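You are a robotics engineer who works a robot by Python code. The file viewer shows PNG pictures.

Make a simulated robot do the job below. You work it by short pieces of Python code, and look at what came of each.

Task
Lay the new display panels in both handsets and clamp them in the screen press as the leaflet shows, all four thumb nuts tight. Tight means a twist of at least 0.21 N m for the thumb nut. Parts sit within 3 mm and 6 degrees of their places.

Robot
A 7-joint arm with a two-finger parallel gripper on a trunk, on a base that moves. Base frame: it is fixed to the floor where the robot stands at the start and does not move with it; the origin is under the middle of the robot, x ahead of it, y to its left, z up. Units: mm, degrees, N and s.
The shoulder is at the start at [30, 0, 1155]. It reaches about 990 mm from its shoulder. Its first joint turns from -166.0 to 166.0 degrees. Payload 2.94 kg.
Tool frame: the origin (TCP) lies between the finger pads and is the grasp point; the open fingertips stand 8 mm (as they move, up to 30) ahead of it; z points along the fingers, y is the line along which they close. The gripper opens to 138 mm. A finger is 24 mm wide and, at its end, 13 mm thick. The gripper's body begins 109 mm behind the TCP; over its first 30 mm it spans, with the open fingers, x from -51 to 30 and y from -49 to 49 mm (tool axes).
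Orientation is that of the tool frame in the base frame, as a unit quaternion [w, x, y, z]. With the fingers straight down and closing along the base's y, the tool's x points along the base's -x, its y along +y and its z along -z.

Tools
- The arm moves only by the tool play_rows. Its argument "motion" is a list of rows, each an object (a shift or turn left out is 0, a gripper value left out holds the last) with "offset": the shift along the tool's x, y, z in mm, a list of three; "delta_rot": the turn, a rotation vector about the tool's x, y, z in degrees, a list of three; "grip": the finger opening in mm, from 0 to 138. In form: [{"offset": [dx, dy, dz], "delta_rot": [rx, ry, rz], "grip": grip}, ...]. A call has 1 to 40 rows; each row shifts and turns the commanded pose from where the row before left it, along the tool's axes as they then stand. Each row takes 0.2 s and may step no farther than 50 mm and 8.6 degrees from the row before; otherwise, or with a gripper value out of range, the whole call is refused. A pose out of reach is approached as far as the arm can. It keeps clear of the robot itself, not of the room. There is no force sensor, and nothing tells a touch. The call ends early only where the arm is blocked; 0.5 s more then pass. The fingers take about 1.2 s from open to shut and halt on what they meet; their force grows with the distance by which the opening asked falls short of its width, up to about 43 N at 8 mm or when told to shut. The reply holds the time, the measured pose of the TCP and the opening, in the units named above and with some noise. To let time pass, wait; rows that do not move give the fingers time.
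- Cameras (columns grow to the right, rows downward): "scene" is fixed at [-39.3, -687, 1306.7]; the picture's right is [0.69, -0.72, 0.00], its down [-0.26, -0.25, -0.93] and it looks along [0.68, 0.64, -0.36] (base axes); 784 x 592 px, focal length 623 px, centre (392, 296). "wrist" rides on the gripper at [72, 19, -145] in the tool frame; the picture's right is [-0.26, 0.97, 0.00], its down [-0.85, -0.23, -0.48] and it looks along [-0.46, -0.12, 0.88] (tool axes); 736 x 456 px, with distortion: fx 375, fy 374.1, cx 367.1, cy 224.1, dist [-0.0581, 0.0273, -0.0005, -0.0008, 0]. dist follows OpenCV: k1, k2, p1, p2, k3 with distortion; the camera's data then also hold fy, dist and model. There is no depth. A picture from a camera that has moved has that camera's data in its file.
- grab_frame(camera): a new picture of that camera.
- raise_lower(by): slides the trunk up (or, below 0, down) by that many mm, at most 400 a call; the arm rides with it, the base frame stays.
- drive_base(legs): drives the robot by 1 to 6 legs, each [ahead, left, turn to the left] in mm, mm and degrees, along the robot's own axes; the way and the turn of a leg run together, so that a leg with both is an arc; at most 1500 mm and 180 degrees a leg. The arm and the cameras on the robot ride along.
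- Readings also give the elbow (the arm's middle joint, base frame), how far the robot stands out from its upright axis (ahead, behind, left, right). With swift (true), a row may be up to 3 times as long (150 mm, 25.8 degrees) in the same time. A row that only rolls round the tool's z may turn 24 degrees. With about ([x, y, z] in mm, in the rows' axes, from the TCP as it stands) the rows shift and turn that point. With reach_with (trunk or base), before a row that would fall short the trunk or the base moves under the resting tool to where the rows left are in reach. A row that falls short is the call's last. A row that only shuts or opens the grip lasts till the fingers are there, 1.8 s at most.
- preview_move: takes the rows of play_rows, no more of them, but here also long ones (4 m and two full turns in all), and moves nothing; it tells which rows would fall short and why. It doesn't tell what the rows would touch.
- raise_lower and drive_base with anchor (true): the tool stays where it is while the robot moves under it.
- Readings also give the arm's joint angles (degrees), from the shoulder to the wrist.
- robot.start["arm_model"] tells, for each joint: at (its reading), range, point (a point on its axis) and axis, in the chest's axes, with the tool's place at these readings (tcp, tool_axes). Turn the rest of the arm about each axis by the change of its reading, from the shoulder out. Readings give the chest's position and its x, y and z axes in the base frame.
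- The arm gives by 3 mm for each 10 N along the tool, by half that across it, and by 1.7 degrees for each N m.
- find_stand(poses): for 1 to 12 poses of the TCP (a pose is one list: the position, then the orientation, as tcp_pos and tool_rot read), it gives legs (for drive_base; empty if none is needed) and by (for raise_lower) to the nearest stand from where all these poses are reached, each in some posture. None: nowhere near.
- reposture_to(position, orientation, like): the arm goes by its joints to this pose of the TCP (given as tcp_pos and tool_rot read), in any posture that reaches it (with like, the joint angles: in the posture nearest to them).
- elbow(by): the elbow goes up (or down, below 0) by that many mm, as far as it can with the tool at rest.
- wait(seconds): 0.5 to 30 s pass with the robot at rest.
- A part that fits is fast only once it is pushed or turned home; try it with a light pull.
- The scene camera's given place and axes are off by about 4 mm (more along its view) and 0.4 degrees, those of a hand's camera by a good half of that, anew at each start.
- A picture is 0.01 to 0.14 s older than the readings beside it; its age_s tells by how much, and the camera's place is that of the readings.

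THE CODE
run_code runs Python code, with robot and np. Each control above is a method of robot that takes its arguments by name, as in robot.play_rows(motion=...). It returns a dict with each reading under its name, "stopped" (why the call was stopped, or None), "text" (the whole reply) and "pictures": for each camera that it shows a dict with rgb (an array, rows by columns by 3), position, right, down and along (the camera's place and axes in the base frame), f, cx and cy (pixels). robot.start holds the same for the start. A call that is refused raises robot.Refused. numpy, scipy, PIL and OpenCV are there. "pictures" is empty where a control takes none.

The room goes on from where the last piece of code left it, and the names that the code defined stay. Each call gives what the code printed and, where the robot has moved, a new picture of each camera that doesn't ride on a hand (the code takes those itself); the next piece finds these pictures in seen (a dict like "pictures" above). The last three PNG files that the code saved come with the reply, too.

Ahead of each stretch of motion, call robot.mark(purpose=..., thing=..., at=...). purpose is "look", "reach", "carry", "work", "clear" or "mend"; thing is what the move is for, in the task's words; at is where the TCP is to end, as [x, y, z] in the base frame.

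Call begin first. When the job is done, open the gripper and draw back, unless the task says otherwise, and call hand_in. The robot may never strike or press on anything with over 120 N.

Request:
begin()

```text
The code runs in /workdir/runs/start0.
t: 0.0
tcp_pos: [418.8, 107.9, 1171.6]
tool_rot: [0.0, 0.0, 1.0, -0.001]
grip_width: 138.1
joint angles: [10.9, 4.4, 27.9, 102.9, -2.1, 73.2, 17.5]
elbow: [89.5, 4.1, 1511.6]
trunk travel left (down, up): [-375.0, 79.0]
robot x, y, heading: [-1.5, 0.6, -0.0]
stands out: [470.0, 283.0, 283.0, 283.0]
chest position: [0.4, 1.0, 1155.8]
chest axes: [[1.0, 0.0, 0.0], [0.0, 1.0, 0.0], [0.0, 0.0, 1.0]]
at 0 s; pictures: scene
```

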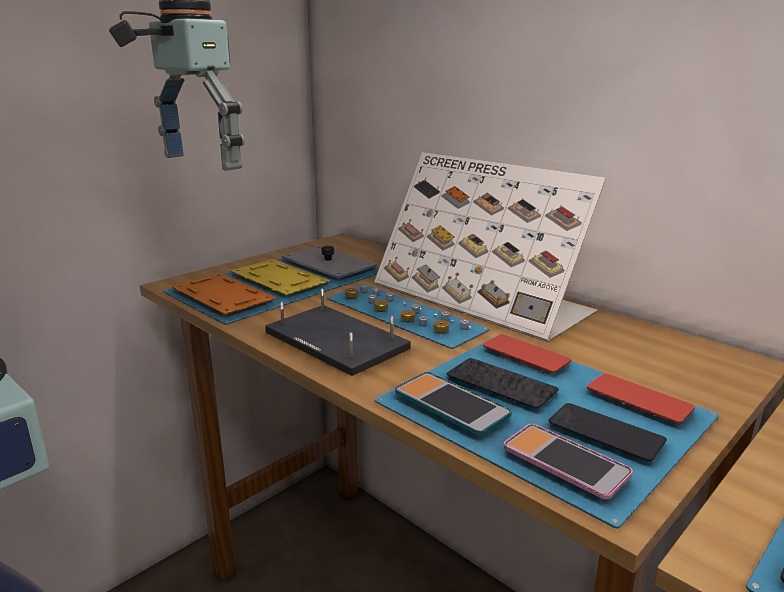

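```python
from PIL import Image
import cv2, json
print({k:(v if k not in('pictures',) else list(v.keys())) for k,v in robot.start.items()})
s=robot.grab_frame(camera='scene')
w=robot.grab_frame(camera='wrist')
ps=s['pictures']['scene']; pw=w['pictures']['wrist']
print({k:v for k,v in ps.items() if k!='rgb'}); print({k:v for k,v in pw.items() if k!='rgb'})
Image.fromarray(pw['rgb']).save('w0.png')
Image.fromarray(ps['rgb']).crop((370,140,620,350)).resize((1250,1050),Image.LANCZOS).save('leaf.png')
Image.fromarray(ps['rgb']).crop((140,220,510,400)).resize((1480,720),Image.LANCZOS).save('parts.png')
```

```text
{'stopped': None, 'text': 't: 0.0\ntcp_pos: [418.8, 107.9, 1171.6]\ntool_rot: [0.0, 0.0, 1.0, -0.001]\ngrip_width: 138.1\njoint angles: [10.9, 4.4, 27.9, 102.9, -2.1, 73.2, 17.5]\nelbow: [89.5, 4.1, 1511.6]\ntrunk travel left (down, up): [-375.0, 79.0]\nrobot x, y, heading: [-1.5, 0.6, -0.0]\nstands out: [470.0, 283.0, 283.0, 283.0]\nchest position: [0.4, 1.0, 1155.8]\nchest axes: [[1.0, 0.0, 0.0], [0.0, 1.0, 0.0], [0.0, 0.0, 1.0]]', 't': 0.0, 'tcp_pos': [418.8, 107.9, 1171.6], 'tool_rot': [0.0, 0.0, 1.0, -0.001], 'grip_width': 138.1, 'joint angles': [10.9, 4.4, 27.9, 102.9, -2.1, 73.2, 17.5], 'elbow': [89.5, 4.1, 1511.6], 'trunk travel left (down, up)': [-375.0, 79.0], 'robot x, y, heading': [-1.5, 0.6, -0.0], 'stands out': [470.0, 283.0, 283.0, 283.0], 'chest position': [0.4, 1.0, 1155.8], 'chest axes': [[1.0, 0.0, 0.0], [0.0, 1.0, 0.0], [0.0, 0.0, 1.0]], 'pictures': ['scene', 'wrist'], 'arm_model': {'at': [10.95, 4.37, 27.92, 102.91, -2.14, 73.23, 17.52], 'range': [[-164.0, 164.0], [-84.0, 118.0], [-147.0, 147.0], [2.0, 147.0], [-164.0, 164.0], [-115.0, 115.0], [-172.0, 172.0]], 'point': [[30.0, 0.0, -140.0], [30.0, 0.0, 0.0], [38.1, -1.6, 107.7], [89.6, 4.8, 356.7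], [201.6, 38.8, 357.1], [418.9, 107.4, 288.4], [418.9, 107.4, 218.4]], 'axis': [[0.0, 0.0, -1.0], [0.1899, 0.9818, 0.0], [0.0748, -0.0145, 0.9971], [-0.2905, 0.9562, 0.0357], [0.9131, 0.2881, -0.2884], [-0.301, 0.9536, -0.0001], [0.0002, -0.0001, -1.0]], 'slides': [False, False, False, False, False, False, False], 'tcp': [419.0, 107.4, 16.4], 'tool_axes': [[-1.0, 0.0, -0.0002], [0.0, 1.0, -0.0001], [0.0002, -0.0001, -1.0]]}}
{'position': array([ -39.3, -687. , 1306.7]), 'right': array([ 0.6895, -0.7243,  0.    ]), 'down': array([-0.262 , -0.2494, -0.9323]), 'along': array([ 0.6753,  0.6428, -0.3617]), 'f': 623.0, 'cx': 392.0, 'cy': 296.0, 'age_s': 0.014}
{'position': array([ 348.7,  126.9, 1316.4]), 'right': array([2.624e-01, 9.650e-01, 1.000e-04]), 'down': array([ 0.8479, -0.2305,  0.4775]), 'along': array([ 0.4607, -0.1252, -0.8786]), 'f': 375.0, 'cx': 367.1, 'cy': 224.1, 'fy': 374.1, 'dist': array([-0.0581,  0.0273, -0.0005, -0.0008,  0.    ]), 'model': 'radial', 'age_s': 0.048}
at 0 s; pictures: w0.png, leaf.png, parts.png
```

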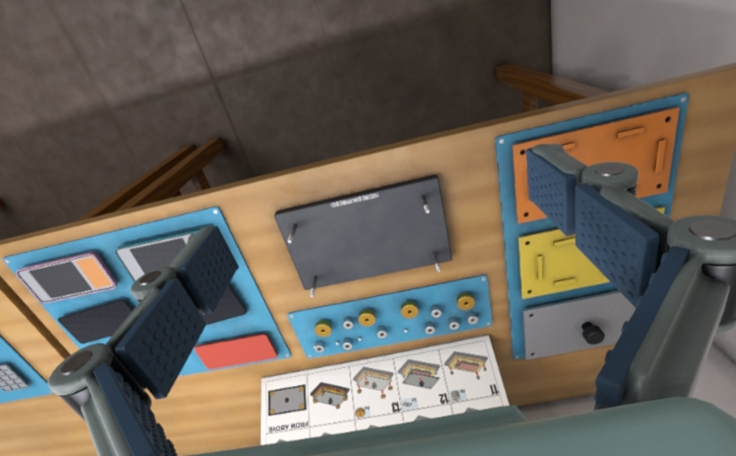

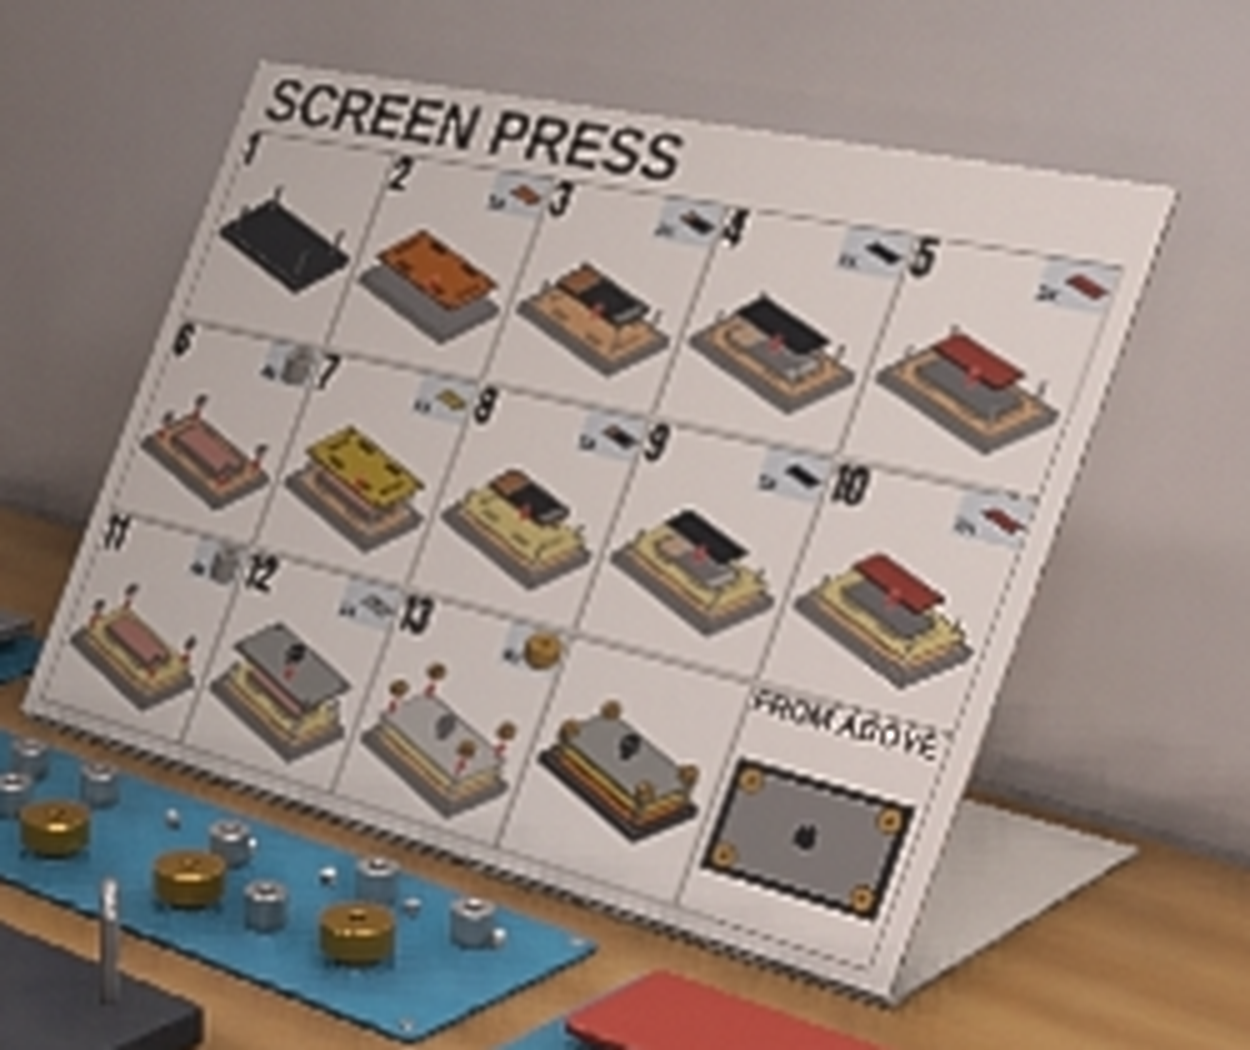

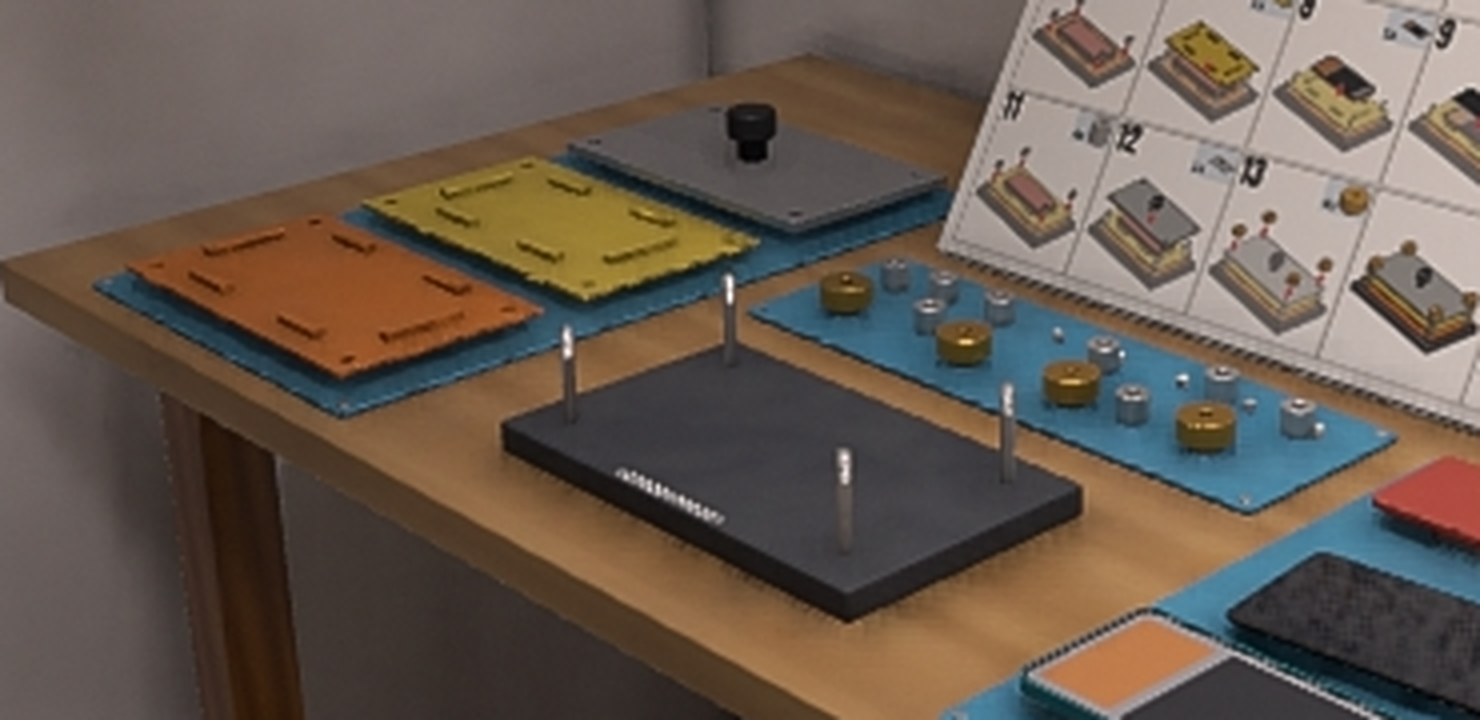

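```python
from scipy.spatial.transform import Rotation as Rot
from scipy.optimize import least_squares
def grab(cam,n=1):
    acc=None
    for i in range(n):
        r=robot.grab_frame(camera=cam); p=dict(r['pictures'][cam])
        a=p['rgb'].astype(np.float32)
        acc=a if acc is None else acc+a
    p['rgb']=np.clip(acc/n+0.5,0,255).astype(np.uint8)
    p['read']={k:v for k,v in r.items() if k not in('pictures','text')}
    return p
def crop(p,box,s,name,grid=0):
    rgb=p['rgb'] if isinstance(p,dict) else p
    x0,y0,x1,y1=box
    im=Image.fromarray(rgb).crop(box).resize((int((x1-x0)*s),int((y1-y0)*s)),Image.BICUBIC)
    if grid:
        a=np.array(im)
        for x in range((x0//grid+1)*grid,x1,grid):
            X=int((x-x0+0.5)*s); cv2.line(a,(X,0),(X,8),(255,255,0),1); cv2.putText(a,str(x),(X-12,20),0,0.4,(255,255,0),1)
        for y in range((y0//grid+1)*grid,y1,grid):
            Y=int((y-y0+0.5)*s); cv2.line(a,(0,Y),(8,Y),(255,255,0),1); cv2.putText(a,str(y),(10,Y+4),0,0.4,(255,255,0),1)
        im=Image.fromarray(a)
    im.save(name)
def camR(p):
    M=np.array([p['right'],p['down'],p['along']],float)
    u,_,vt=np.linalg.svd(M); return u@vt
def Kof(p): return np.array([[p['f'],0,p['cx']],[0,p.get('fy',p['f']),p['cy']],[0,0,1.]])
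def proj(p,P):
    P=np.atleast_2d(np.array(P,float)); c=(P-p['position'])@camR(p).T
    x=c[:,0]/c[:,2]; y=c[:,1]/c[:,2]
    if 'dist' in p:
        k1,k2,p1,p2,k3=p['dist']; r2=x*x+y*y; d=1+k1*r2+k2*r2*r2+k3*r2**3
        x,y=x*d+2*p1*x*y+p2*(r2+2*x*x), y*d+p1*(r2+2*y*y)+2*p2*x*y
    return np.stack([x*p['f']+p['cx'],y*p.get('fy',p['f'])+p['cy']],1)
def ray(p,uv):
    uv=np.atleast_2d(np.array(uv,float))
    n=cv2.undistortPoints(uv.reshape(-1,1,2),Kof(p),np.array(p.get('dist',np.zeros(5)),float)).reshape(-1,2)
    d=np.c_[n,np.ones(len(n))]@camR(p)
    return d/np.linalg.norm(d,axis=1)[:,None]
def onz(p,uv,z):
    d=ray(p,uv); t=(z-p['position'][2])/d[:,2]
    return p['position']+d*t[:,None]
def tri(obs):
    A=np.zeros((3,3));b=np.zeros(3)
    for p,uv in obs:
        d=ray(p,uv)[0]; M=np.eye(3)-np.outer(d,d); A+=M; b+=M@p['position']
    X=np.linalg.solve(A,b)
    return X,[np.round(proj(p,X)[0]-np.array(uv),1) for p,uv in obs]
np.set_printoptions(precision=2,suppress=True,linewidth=160)
S0=grab('scene',10); W0=grab('wrist',10)
print(S0['read']['t'],W0['read']['t'])
crop(S0,(370,140,620,350),6,'a.png')
crop(S0,(360,320,730,540),4,'b.png',20)
crop(W0,(250,160,530,456),4,'c.png',20)
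```

```text
Traceback (most recent call last):
  File "code2", line 52, in <module>
    print(S0['read']['t'],W0['read']['t'])
          ~~~~~~~~~~^^^^^
KeyError: 't'
at 0 s; pictures: none, as the robot has not moved
```

```python
print(S0['read'])
crop(S0,(370,140,620,350),6,'a.png')
crop(S0,(360,320,730,540),4,'b.png',20)
crop(W0,(250,160,530,456),4,'c.png',20)
```

```text
{'stopped': None, 'taken': ''}
at 0 s; pictures: a.png, b.png, c.png
```

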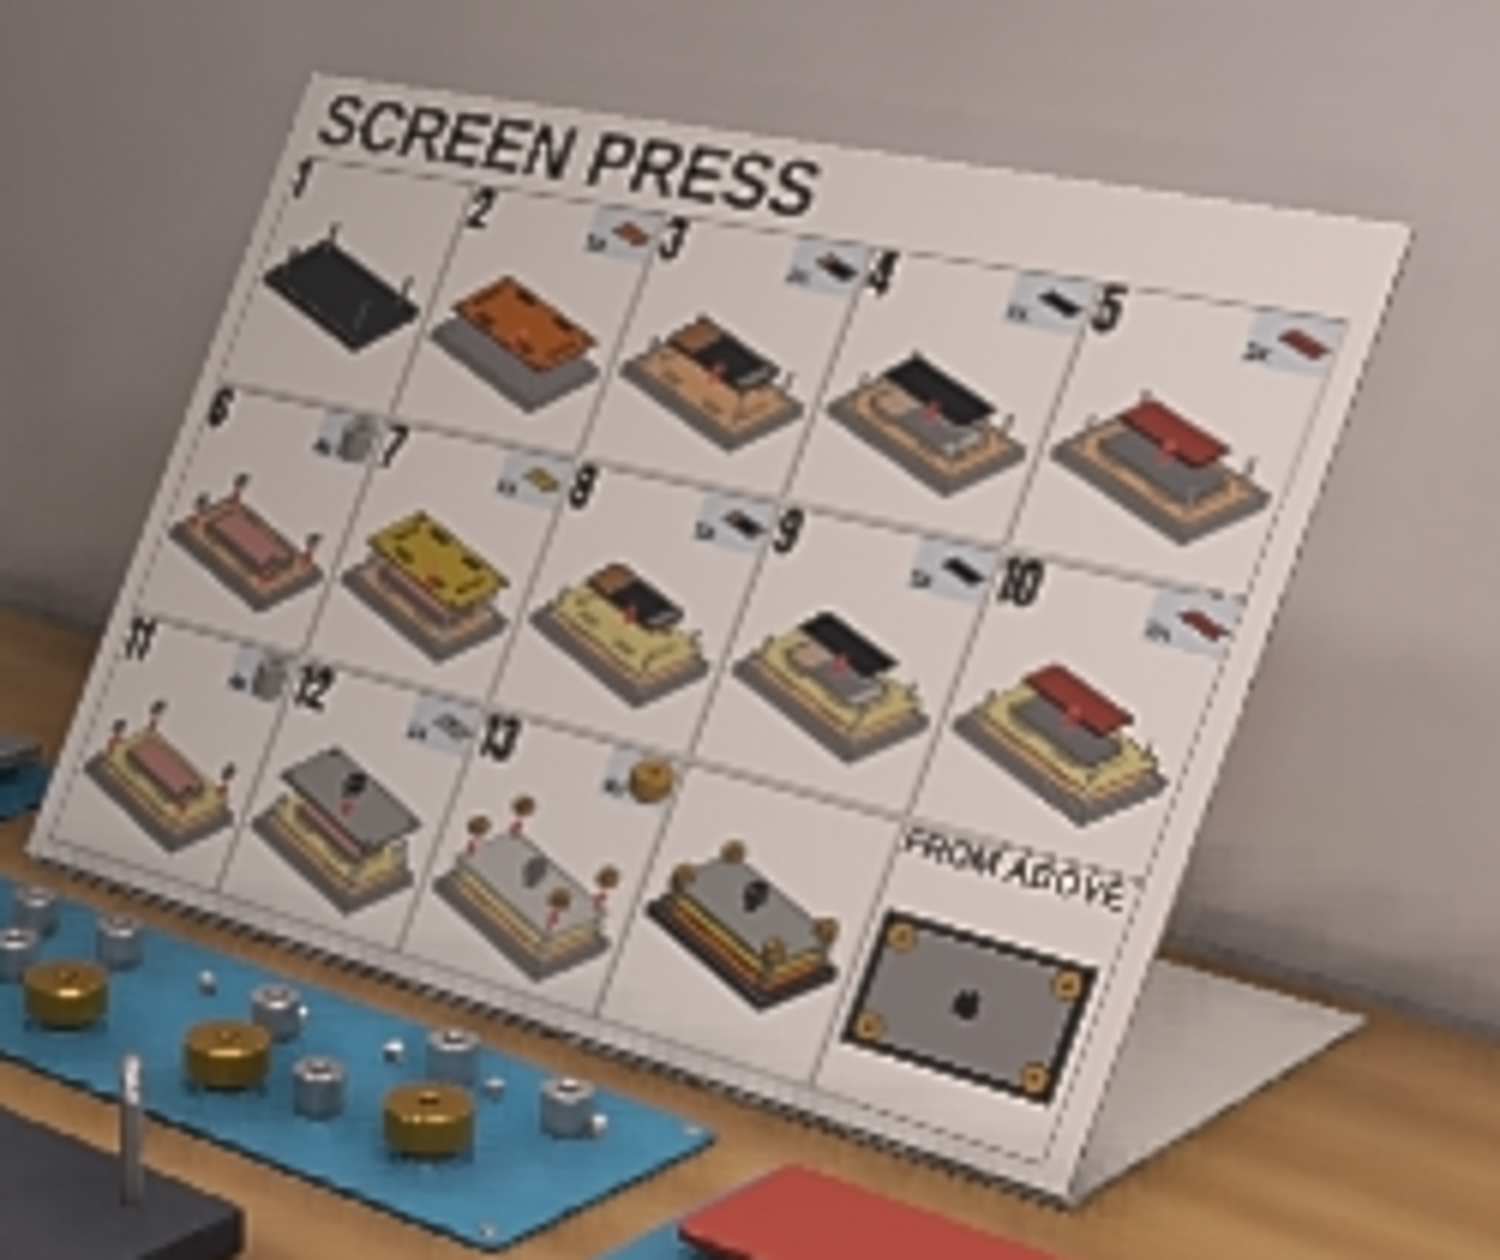

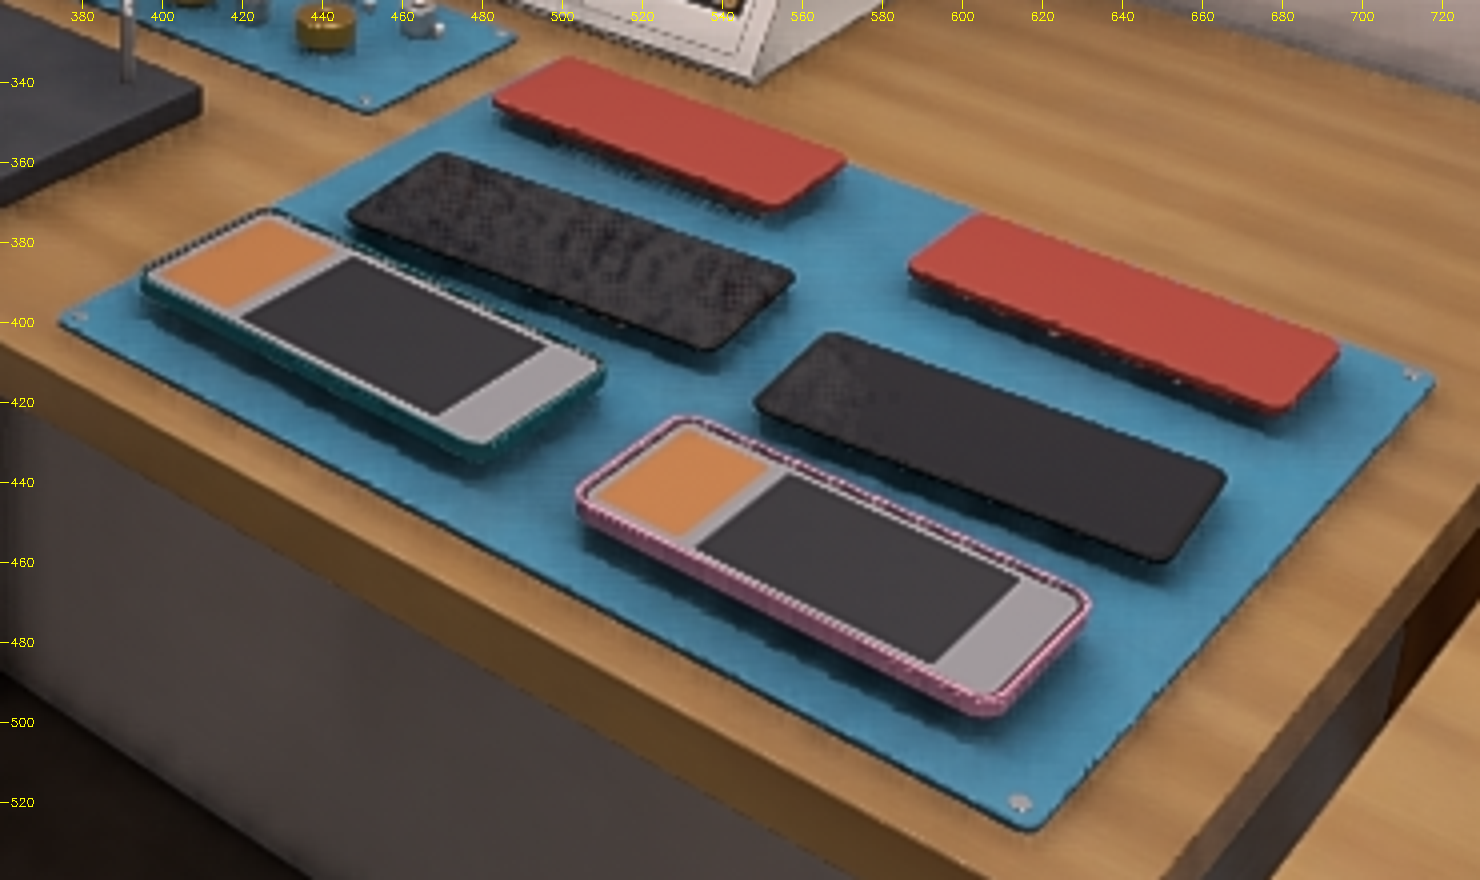

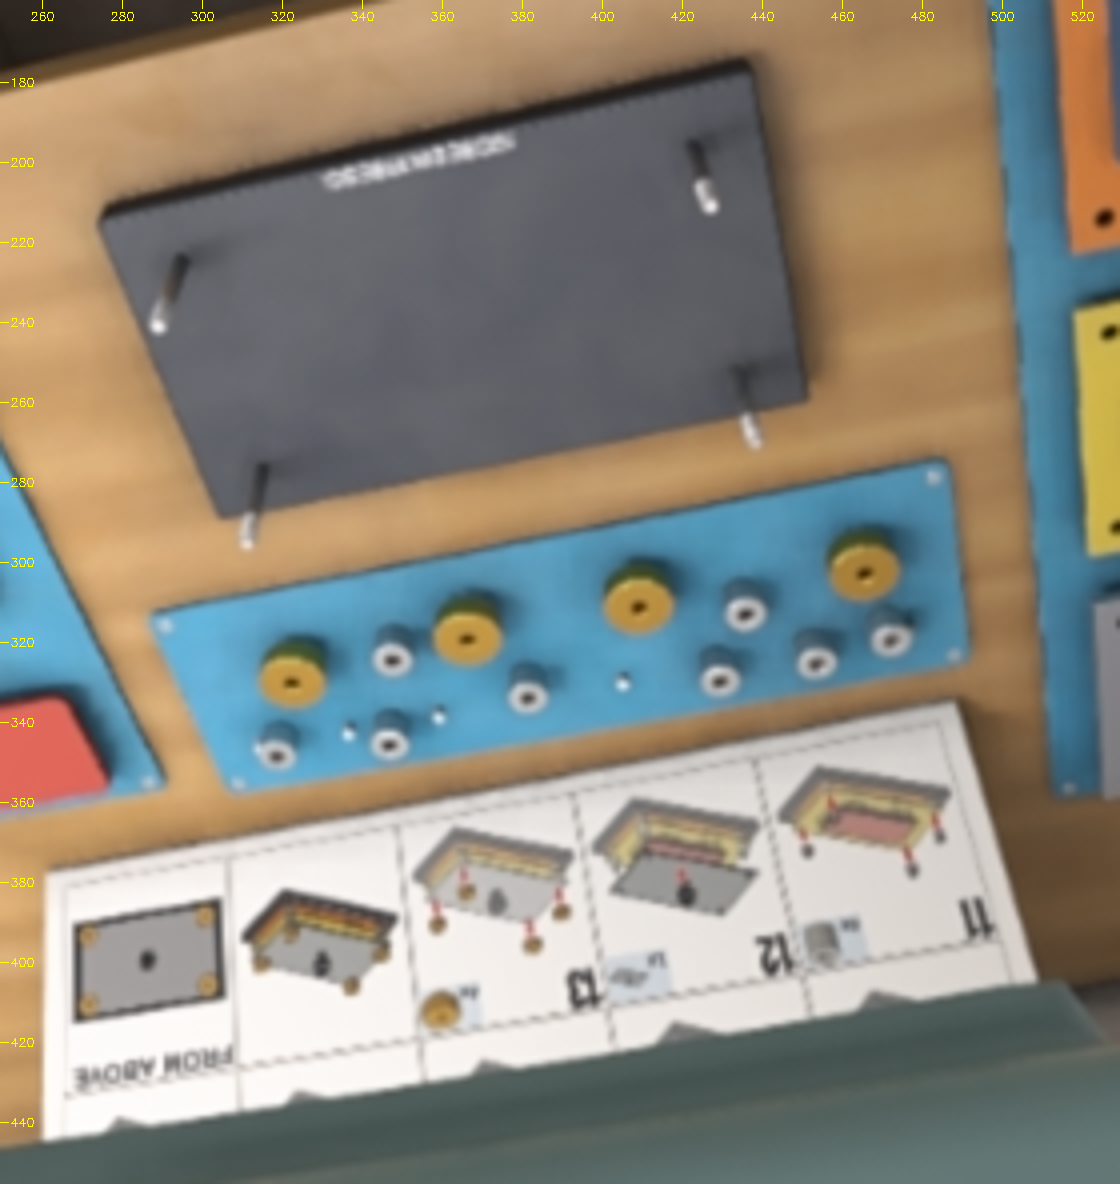

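```python
crop(S0,(255,275,495,385),6,'a.png',10)
crop(S0,(155,235,385,335),6,'b.png',10)
crop(W0,(480,80,720,380),4,'c.png',20)
```

```text
at 0 s; pictures: a.png, b.png, c.png
```

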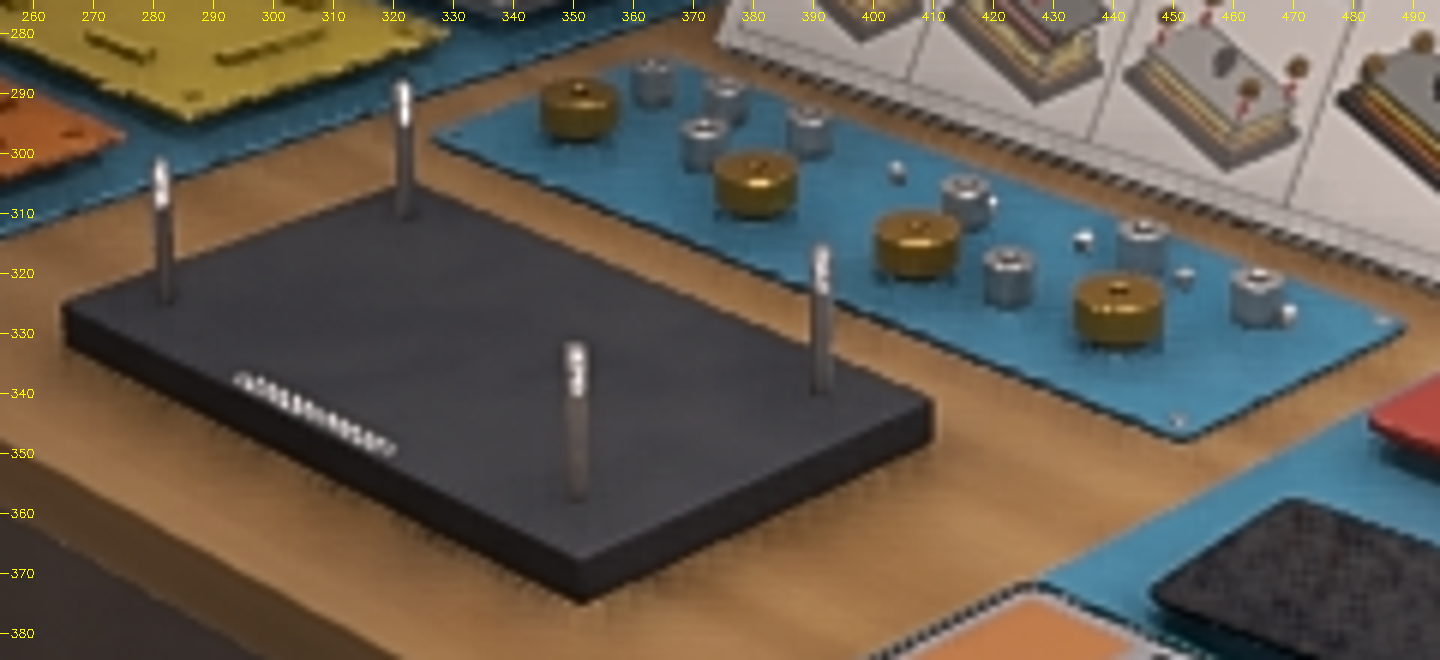

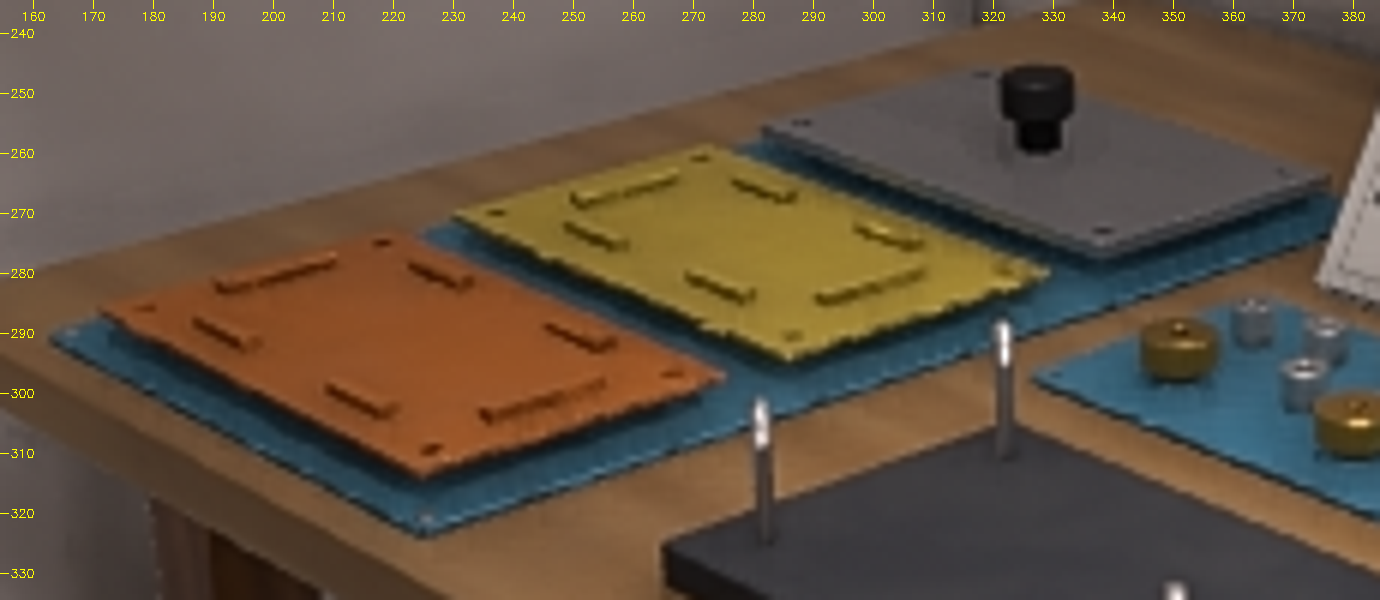

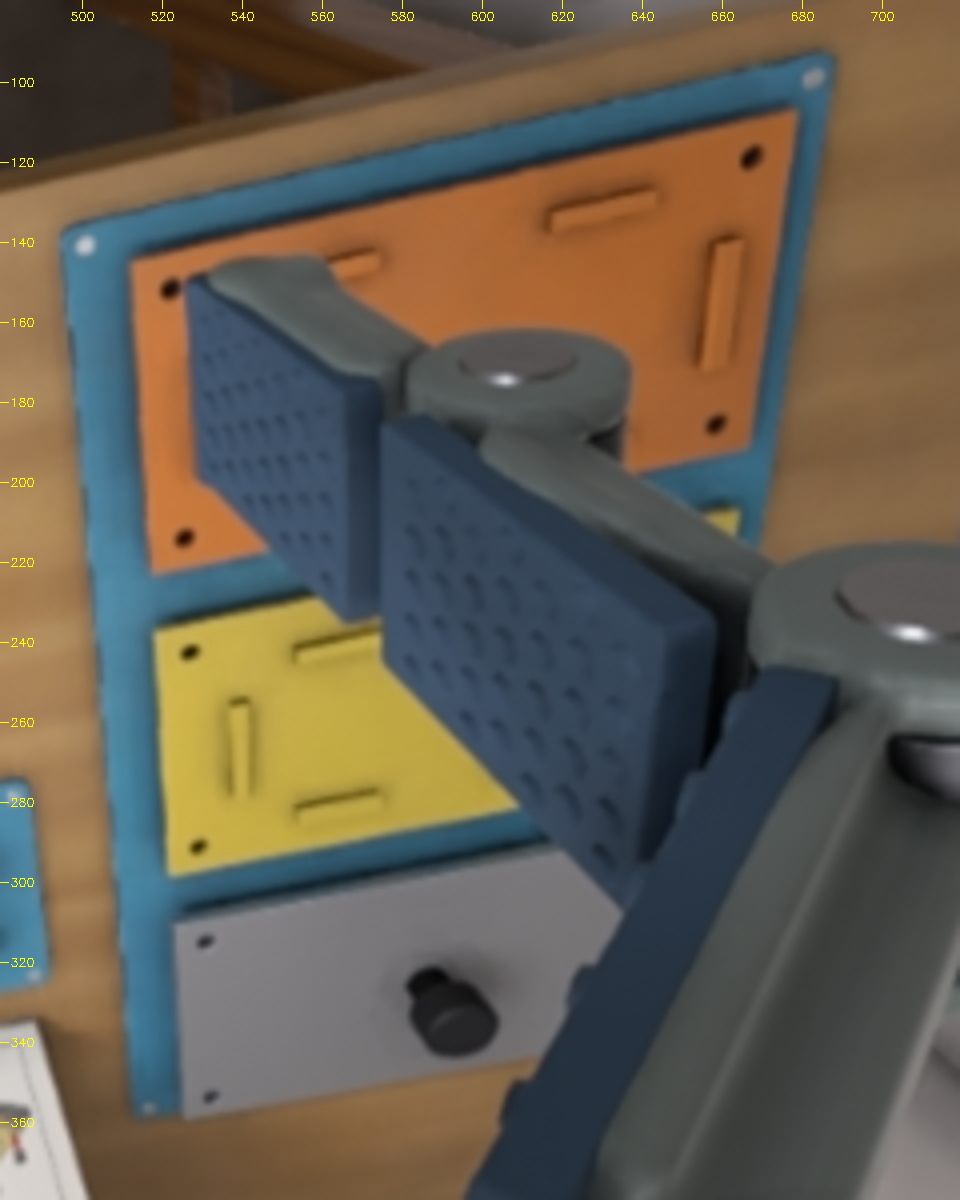

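```python
def cp(X,Y,x0,y0,s): return (X/s+x0-0.5,Y/s+y0-0.5)
A=lambda X,Y:cp(X,Y,255,275,6); B=lambda X,Y:cp(X,Y,155,235,6); C=lambda X,Y:cp(X,Y,480,80,4); D=lambda X,Y:cp(X,Y,250,160,4); E=lambda X,Y:cp(X,Y,360,320,4)
pairs={
'studNL_tip':(A(161,160),D(710,207)),'studFL_tip':(A(403,82),D(754,442)),'studNR_tip':(A(576,346),D(158,326)),'studFR_tip':(A(822,246),D(247,542)),
'studNL_b':(A(165,301),D(695,146)),'studFL_b':(A(406,217),D(741,372)),'studNR_b':(A(577,497),D(182,261)),'studFR_b':(A(823,391),D(262,470)),
'baseNL':(A(63,305),D(750,72)),'baseNR':(A(581,562),D(99,222)),'baseFR':(A(934,402),D(220,519)),'baseFL':(A(410,183),D(808,399)),
'matNL':(A(455,133),D(934,477)),'matNR':(A(1179,420),D(165,625)),'matFR':(A(1383,320),D(238,783)),
'nut1':(A(579,90),D(865,573)),'nut2':(A(755,164),D(639,607)),'nut3':(A(917,225),D(467,639)),'nut4':(A(1119,290),D(292,682)),
'sp1':(A(653,64),D(891,640)),'sp2':(A(725,82),D(817,664)),'sp3':(A(704,124),D(745,614)),'sp4':(A(809,111),D(720,681)),'sp5':(A(965,181),D(527,698)),'sp6':(A(1009,255),D(393,660)),'sp7':(A(1143,227),D(389,745)),'sp8':(A(1257,275),D(277,756)),
'oNL':(B(146,308),C(752,157)),'oNR':(B(430,449),C(170,289)),'oFR':(B(673,374),C(184,538)),'oFL':(B(382,243),C(716,425)),
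'oNRc':(B(424,474),C(131,262)),'oFRc':(B(727,376),C(153,575)),'oNLc':(B(98,310),C(799,110)),
'yNR':(B(792,335),C(190,652)),'yFR':(B(1002,270),C(198,847)),'lNR':(B(1102,231),C(205,941)),'lFR':(B(1283,172),C(210,1097)),
'm2NR':(B(426,518),C(85,245)),'m2NL':(B(70,333),C(813,77)),'knob':(B(1038,72),C(456,1028)),
}
T0={}
for k,(a,b) in pairs.items():
    X,e=tri([(S0,a),(W0,b)]); T0[k]=X; print(k,X,e)
```

```text
studNL_tip [560.68 145.31 907.97] [array([ 2. , -1.2]), array([ 0.5, -3.2])]
studFL_tip [649.76 142.85 909.05] [array([ 1.6, -1.3]), array([ 0.4, -2.9])]
studNR_tip [558.23 -32.73 905.63] [array([ 1.7, -1.3]), array([ 0.4, -2.6])]
studFR_tip [648.35 -34.25 906.57] [array([ 1.3, -1.3]), array([ 0.4, -2.2])]
studNL_b [560.42 146.88 863.08] [array([ 2.3, -1.2]), array([ 0.6, -3.3])]
studFL_b [651.7  145.57 863.34] [array([ 2. , -1.4]), array([ 0.4, -3.1])]
studNR_b [558.06 -32.29 862.01] [array([ 1.9, -1.4]), array([ 0.4, -2.6])]
studFR_b [649.18 -34.55 862.73] [array([ 1.6, -1.4]), array([ 0.4, -2.4])]
baseNL [540.18 169.33 861.22] [array([ 2.3, -1.1]), array([ 0.6, -3.4])]
baseNR [537.72 -55.59 858.95] [array([ 2. , -1.4]), array([ 0.4, -2.6])]
baseFR [668.64 -58.55 860.48] [array([ 1.5, -1.4]), array([ 0.4, -2.3])]
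baseFL [670.75 166.83 862.84] [array([ 1.6, -1.2]), array([ 0.4, -2.6])]
matNL [726.08 208.93 853.26] [array([ 1.6, -1.3]), array([ 0.3, -2.6])]
matNR [ 721.73 -103.2   851.03] [array([ 1.2, -1.3]), array([ 0.3, -1.9])]
matFR [ 815.99 -105.18  851.8 ] [array([ 0.9, -1.2]), array([ 0.3, -1.6])]
nut1 [750.99 174.73 870.68] [array([ 1.3, -1.2]), array([ 0.2, -2.4])]
nut2 [745.51  87.35 869.7 ] [array([ 1.3, -1.3]), array([ 0.3, -2.2])]
nut3 [745.32  18.17 868.52] [array([ 1.2, -1.2]), array([ 0.3, -2. ])]
nut4 [750.75 -56.56 867.46] [array([ 1. , -1.1]), array([ 0.3, -1.7])]
sp1 [790.49 180.34 868.11] [array([ 1.3, -1.3]), array([ 0.2, -2.4])]
sp2 [794.86 149.92 868.33] [array([ 1.3, -1.3]), array([ 0.2, -2.4])]
sp3 [761.43 126.5  868.37] [array([ 1.2, -1.2]), array([ 0.2, -2.2])]
sp4 [794.2  110.53 868.14] [array([ 1.2, -1.2]), array([ 0.2, -2.1])]
sp5 [783.71  32.9  867.57] [array([ 1. , -1.1]), array([ 0.2, -1.8])]
sp6 [750.76 -14.06 866.21] [array([ 1.1, -1.2]), array([ 0.3, -1.8])]
sp7 [795.81 -29.28 866.28] [array([ 1. , -1.2]), array([ 0.2, -1.8])]
sp8 [790.62 -76.8  865.89] [array([ 1. , -1.2]), array([ 0.3, -1.7])]
oNL [535.68 458.86 862.44] [array([ 3.1, -0.6]), array([ 2.4, -5.1])]
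oNR [532.52 279.6  862.59] [array([ 2.7, -1. ]), array([ 1.1, -4.1])]
oFR [622.2  277.02 863.84] [array([ 2.3, -1.3]), array([ 0.7, -3.7])]
oFL [624.56 453.5  865.84] [array([ 2.7, -1. ]), array([ 1.5, -4.4])]
oNRc [522.4  268.92 859.93] [array([ 2.3, -0.8]), array([ 0.9, -3.5])]
oFRc [635.13 265.85 862.45] [array([ 2.2, -1.2]), array([ 0.6, -3.5])]
oNLc [525.16 472.72 860.79] [array([ 3.1, -0.5]), array([ 2.6, -5.2])]
yNR [668.75 275.41 865.18] [array([ 1.9, -1.2]), array([ 0.5, -3.2])]
yFR [757.91 272.54 866.34] [array([ 1.6, -1.3]), array([ 0.3, -2.9])]
lNR [803.8  271.49 869.72] [array([ 1.5, -1.4]), array([ 0.2, -2.7])]
lFR [891.13 268.25 872.16] [array([ 1.2, -1.4]), array([ 0. , -2.6])]
m2NR [516.02 258.21 850.57] [array([ 2.7, -0.9]), array([ 1., -4.])]
m2NL [519.37 483.19 851.13] [array([ 3.3, -0.5]), array([ 2.8, -5.4])]
knob [844.52 353.33 902.49] [array([ 0.9, -0.9]), array([ 0. , -1.9])]
at 0 s; pictures: none, as the robot has not moved
```

```python
S0=grab('scene',24)
im=Image.fromarray(S0['rgb'])
out=Image.new('RGB',(1500,1200))
boxes=[(468,170,518,220),(505,178,555,228),(542,186,592,236),(453,215,503,265),(488,222,538,272),(525,232,575,282)]
for i,b in enumerate(boxes):
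    t=im.crop(b).resize((500,500),Image.LANCZOS); t=Image.fromarray(np.clip(np.array(t).astype(float)*1.25,0,255).astype(np.uint8))
    out.paste(t,((i%3)*500,(i//3)*500))
out.crop((0,0,1500,1000)).save('a.png')
crop(S0,(90,0,270,180),6,'b.png',10)
crop(W0,(0,190,300,456),4,'c.png',20)
```

```text
at 0 s; pictures: a.png, b.png, c.png
```

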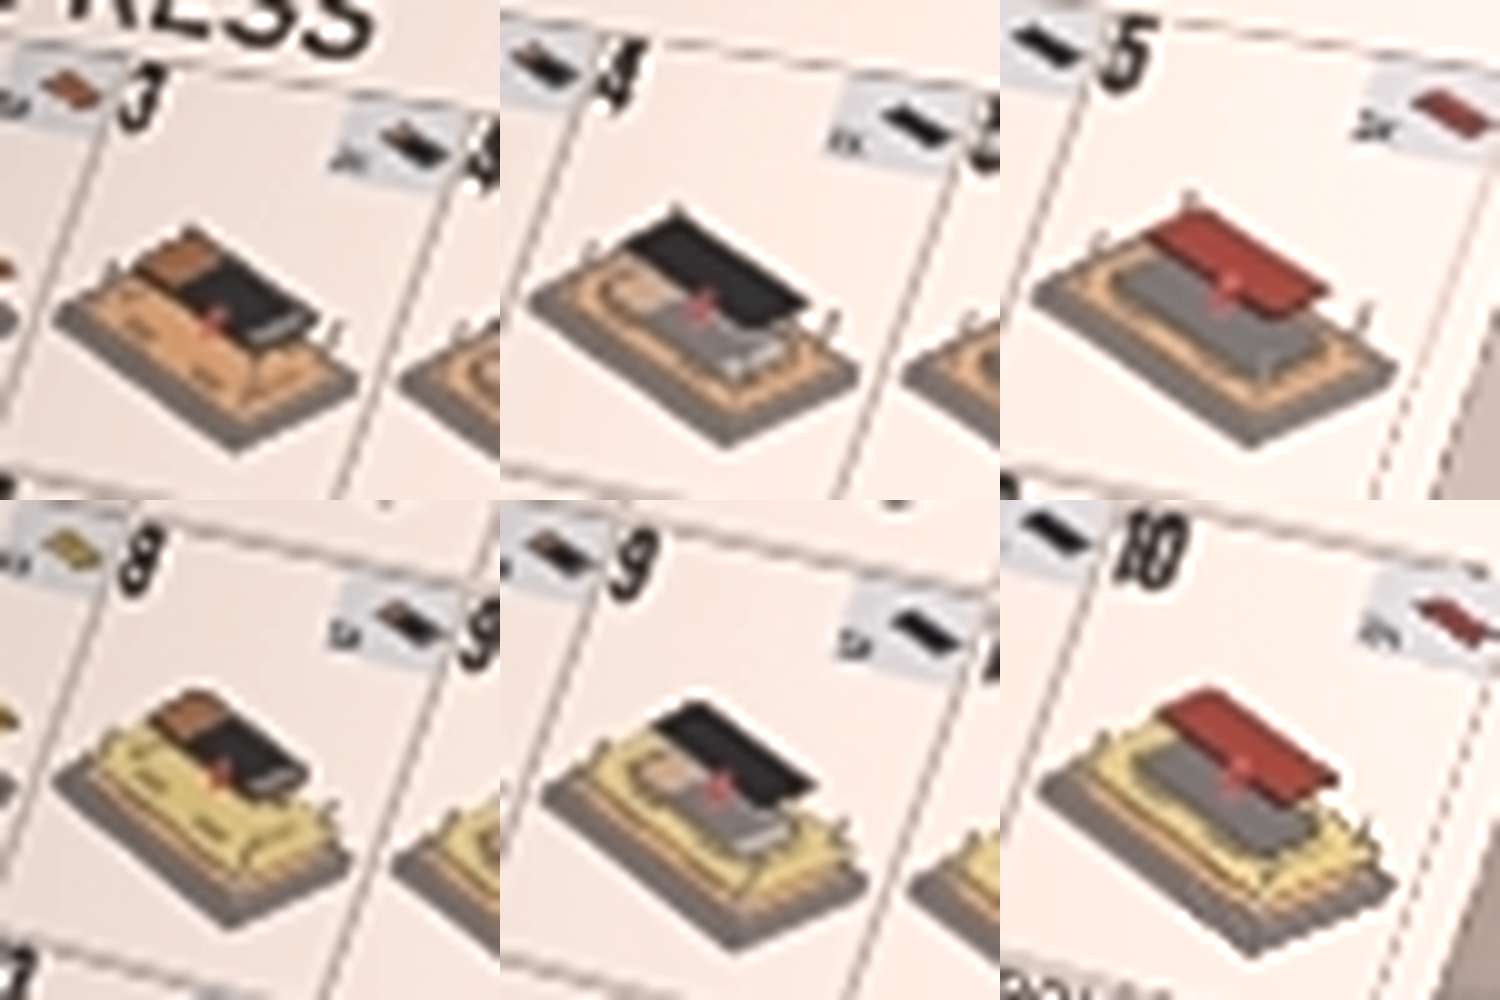

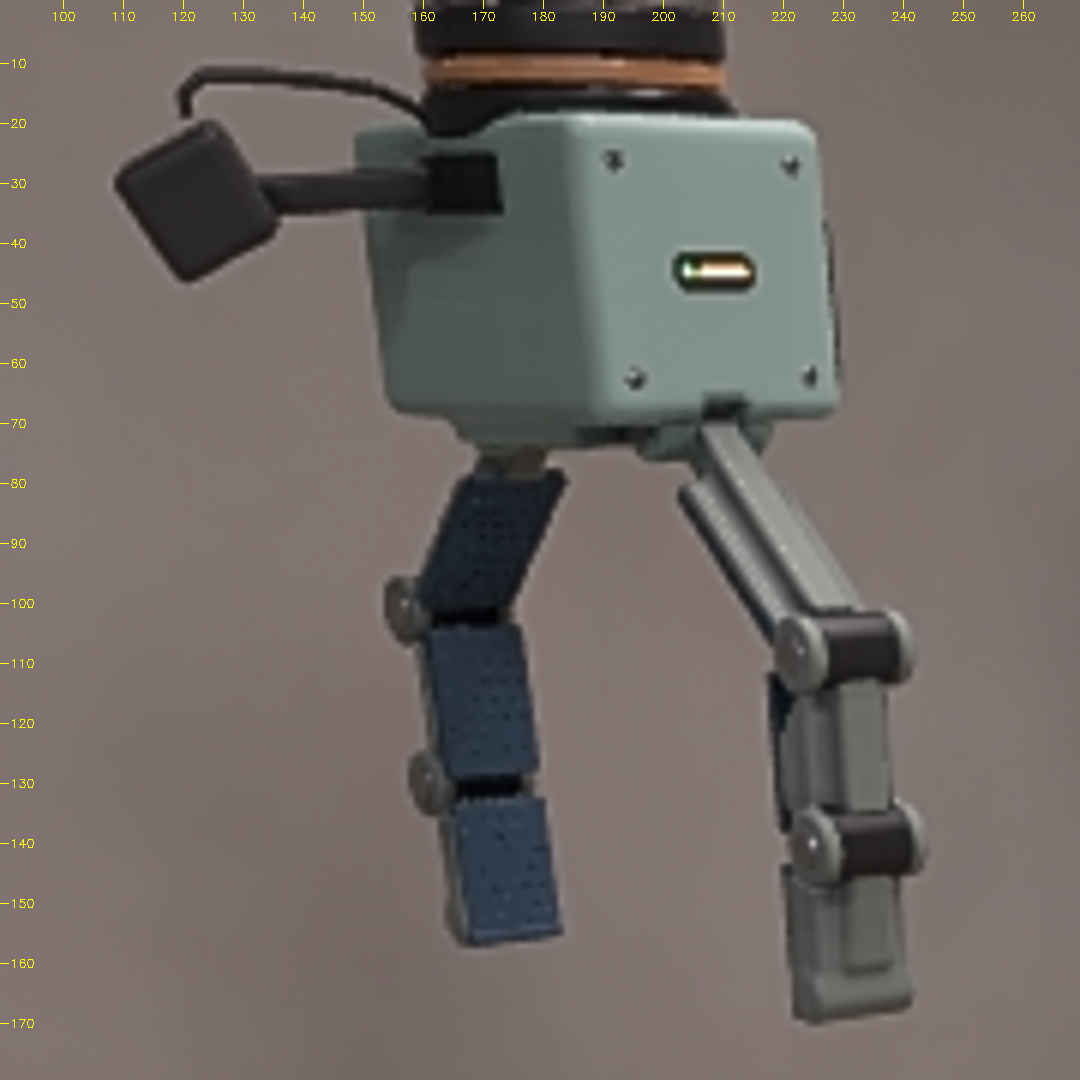

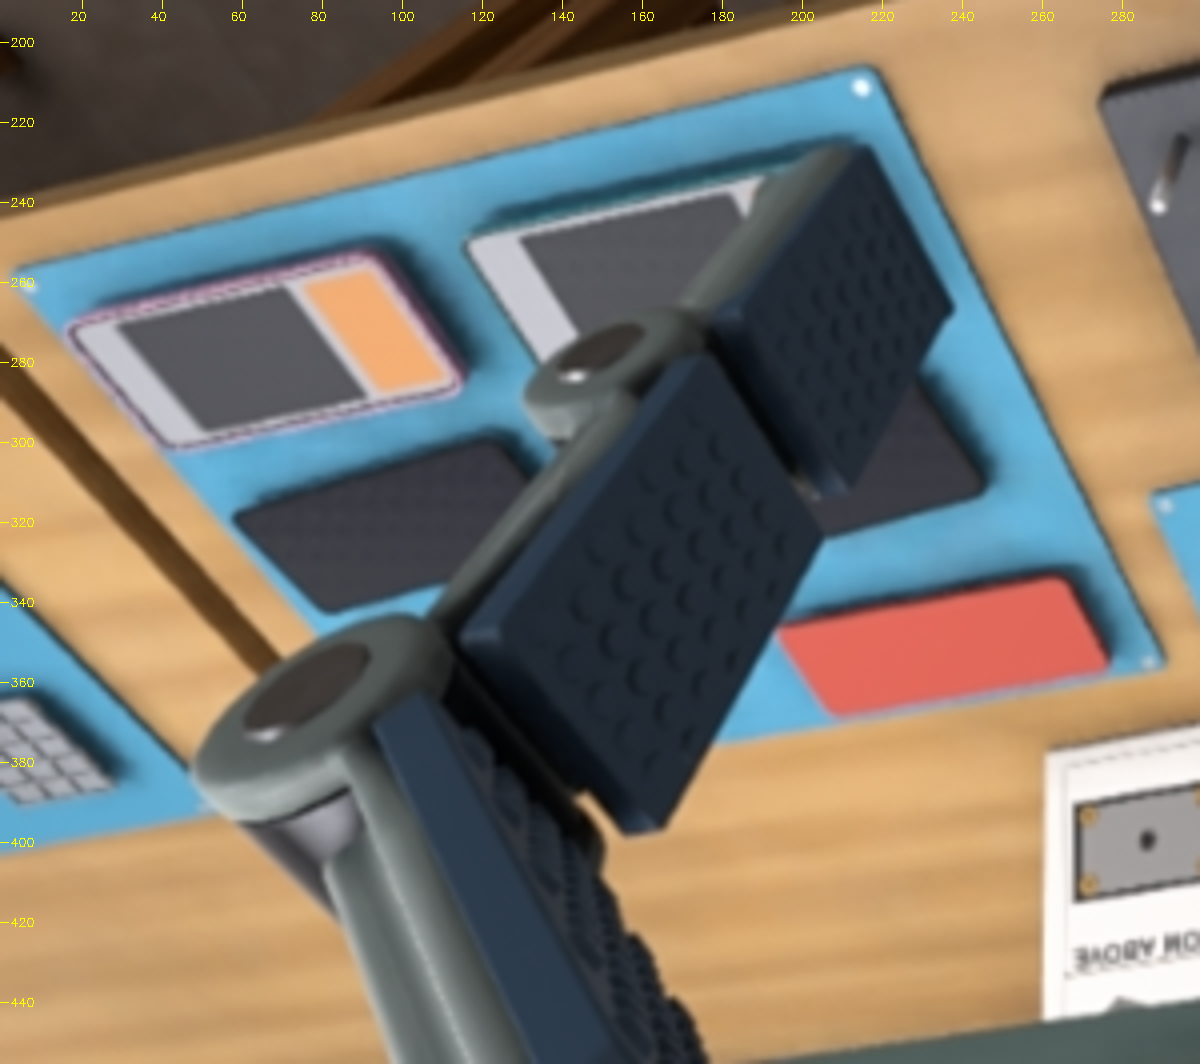

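```python
L=[robot.grab_frame(camera='wrist') for i in range(12)]
print(L[0]['text'])
P=np.array([l['pictures']['wrist']['position'] for l in L]); print(P, P.std(0))
print(np.array([l['pictures']['wrist']['along'] for l in L])*1000)
r=robot.preview_move(motion=[{"offset":[0,0,10]}]); print(r)
print(robot.start['pictures']['wrist']['position'])
print([m for m in dir(robot) if not m.startswith('_')])
```

```text
taken
[[ 348.7  126.9 1316.4]
 [ 348.7  126.9 1316.4]
 [ 348.7  126.9 1316.4]
 [ 348.7  126.9 1316.4]
 [ 348.7  126.9 1316.4]
 [ 348.7  126.9 1316.4]
 [ 348.7  126.9 1316.4]
 [ 348.7  126.9 1316.4]
 [ 348.7  126.9 1316.4]
 [ 348.7  126.9 1316.4]
 [ 348.7  126.9 1316.4]
 [ 348.7  126.9 1316.4]] [0. 0. 0.]
[[ 460.7 -125.2 -878.6]
 [ 460.7 -125.2 -878.6]
 [ 460.7 -125.2 -878.6]
 [ 460.7 -125.2 -878.6]
 [ 460.7 -125.2 -878.6]
 [ 460.7 -125.2 -878.6]
 [ 460.7 -125.2 -878.6]
 [ 460.7 -125.2 -878.6]
 [ 460.7 -125.2 -878.6]
 [ 460.7 -125.2 -878.6]
 [ 460.7 -125.2 -878.6]
 [ 460.7 -125.2 -878.6]]
{'stopped': None, 'text': 'every row is in reach', 'every row is in reach': '', 'pictures': {}}
[ 348.7  126.9 1316.4]
['Refused', 'start']
at 0 s; pictures: scene
```

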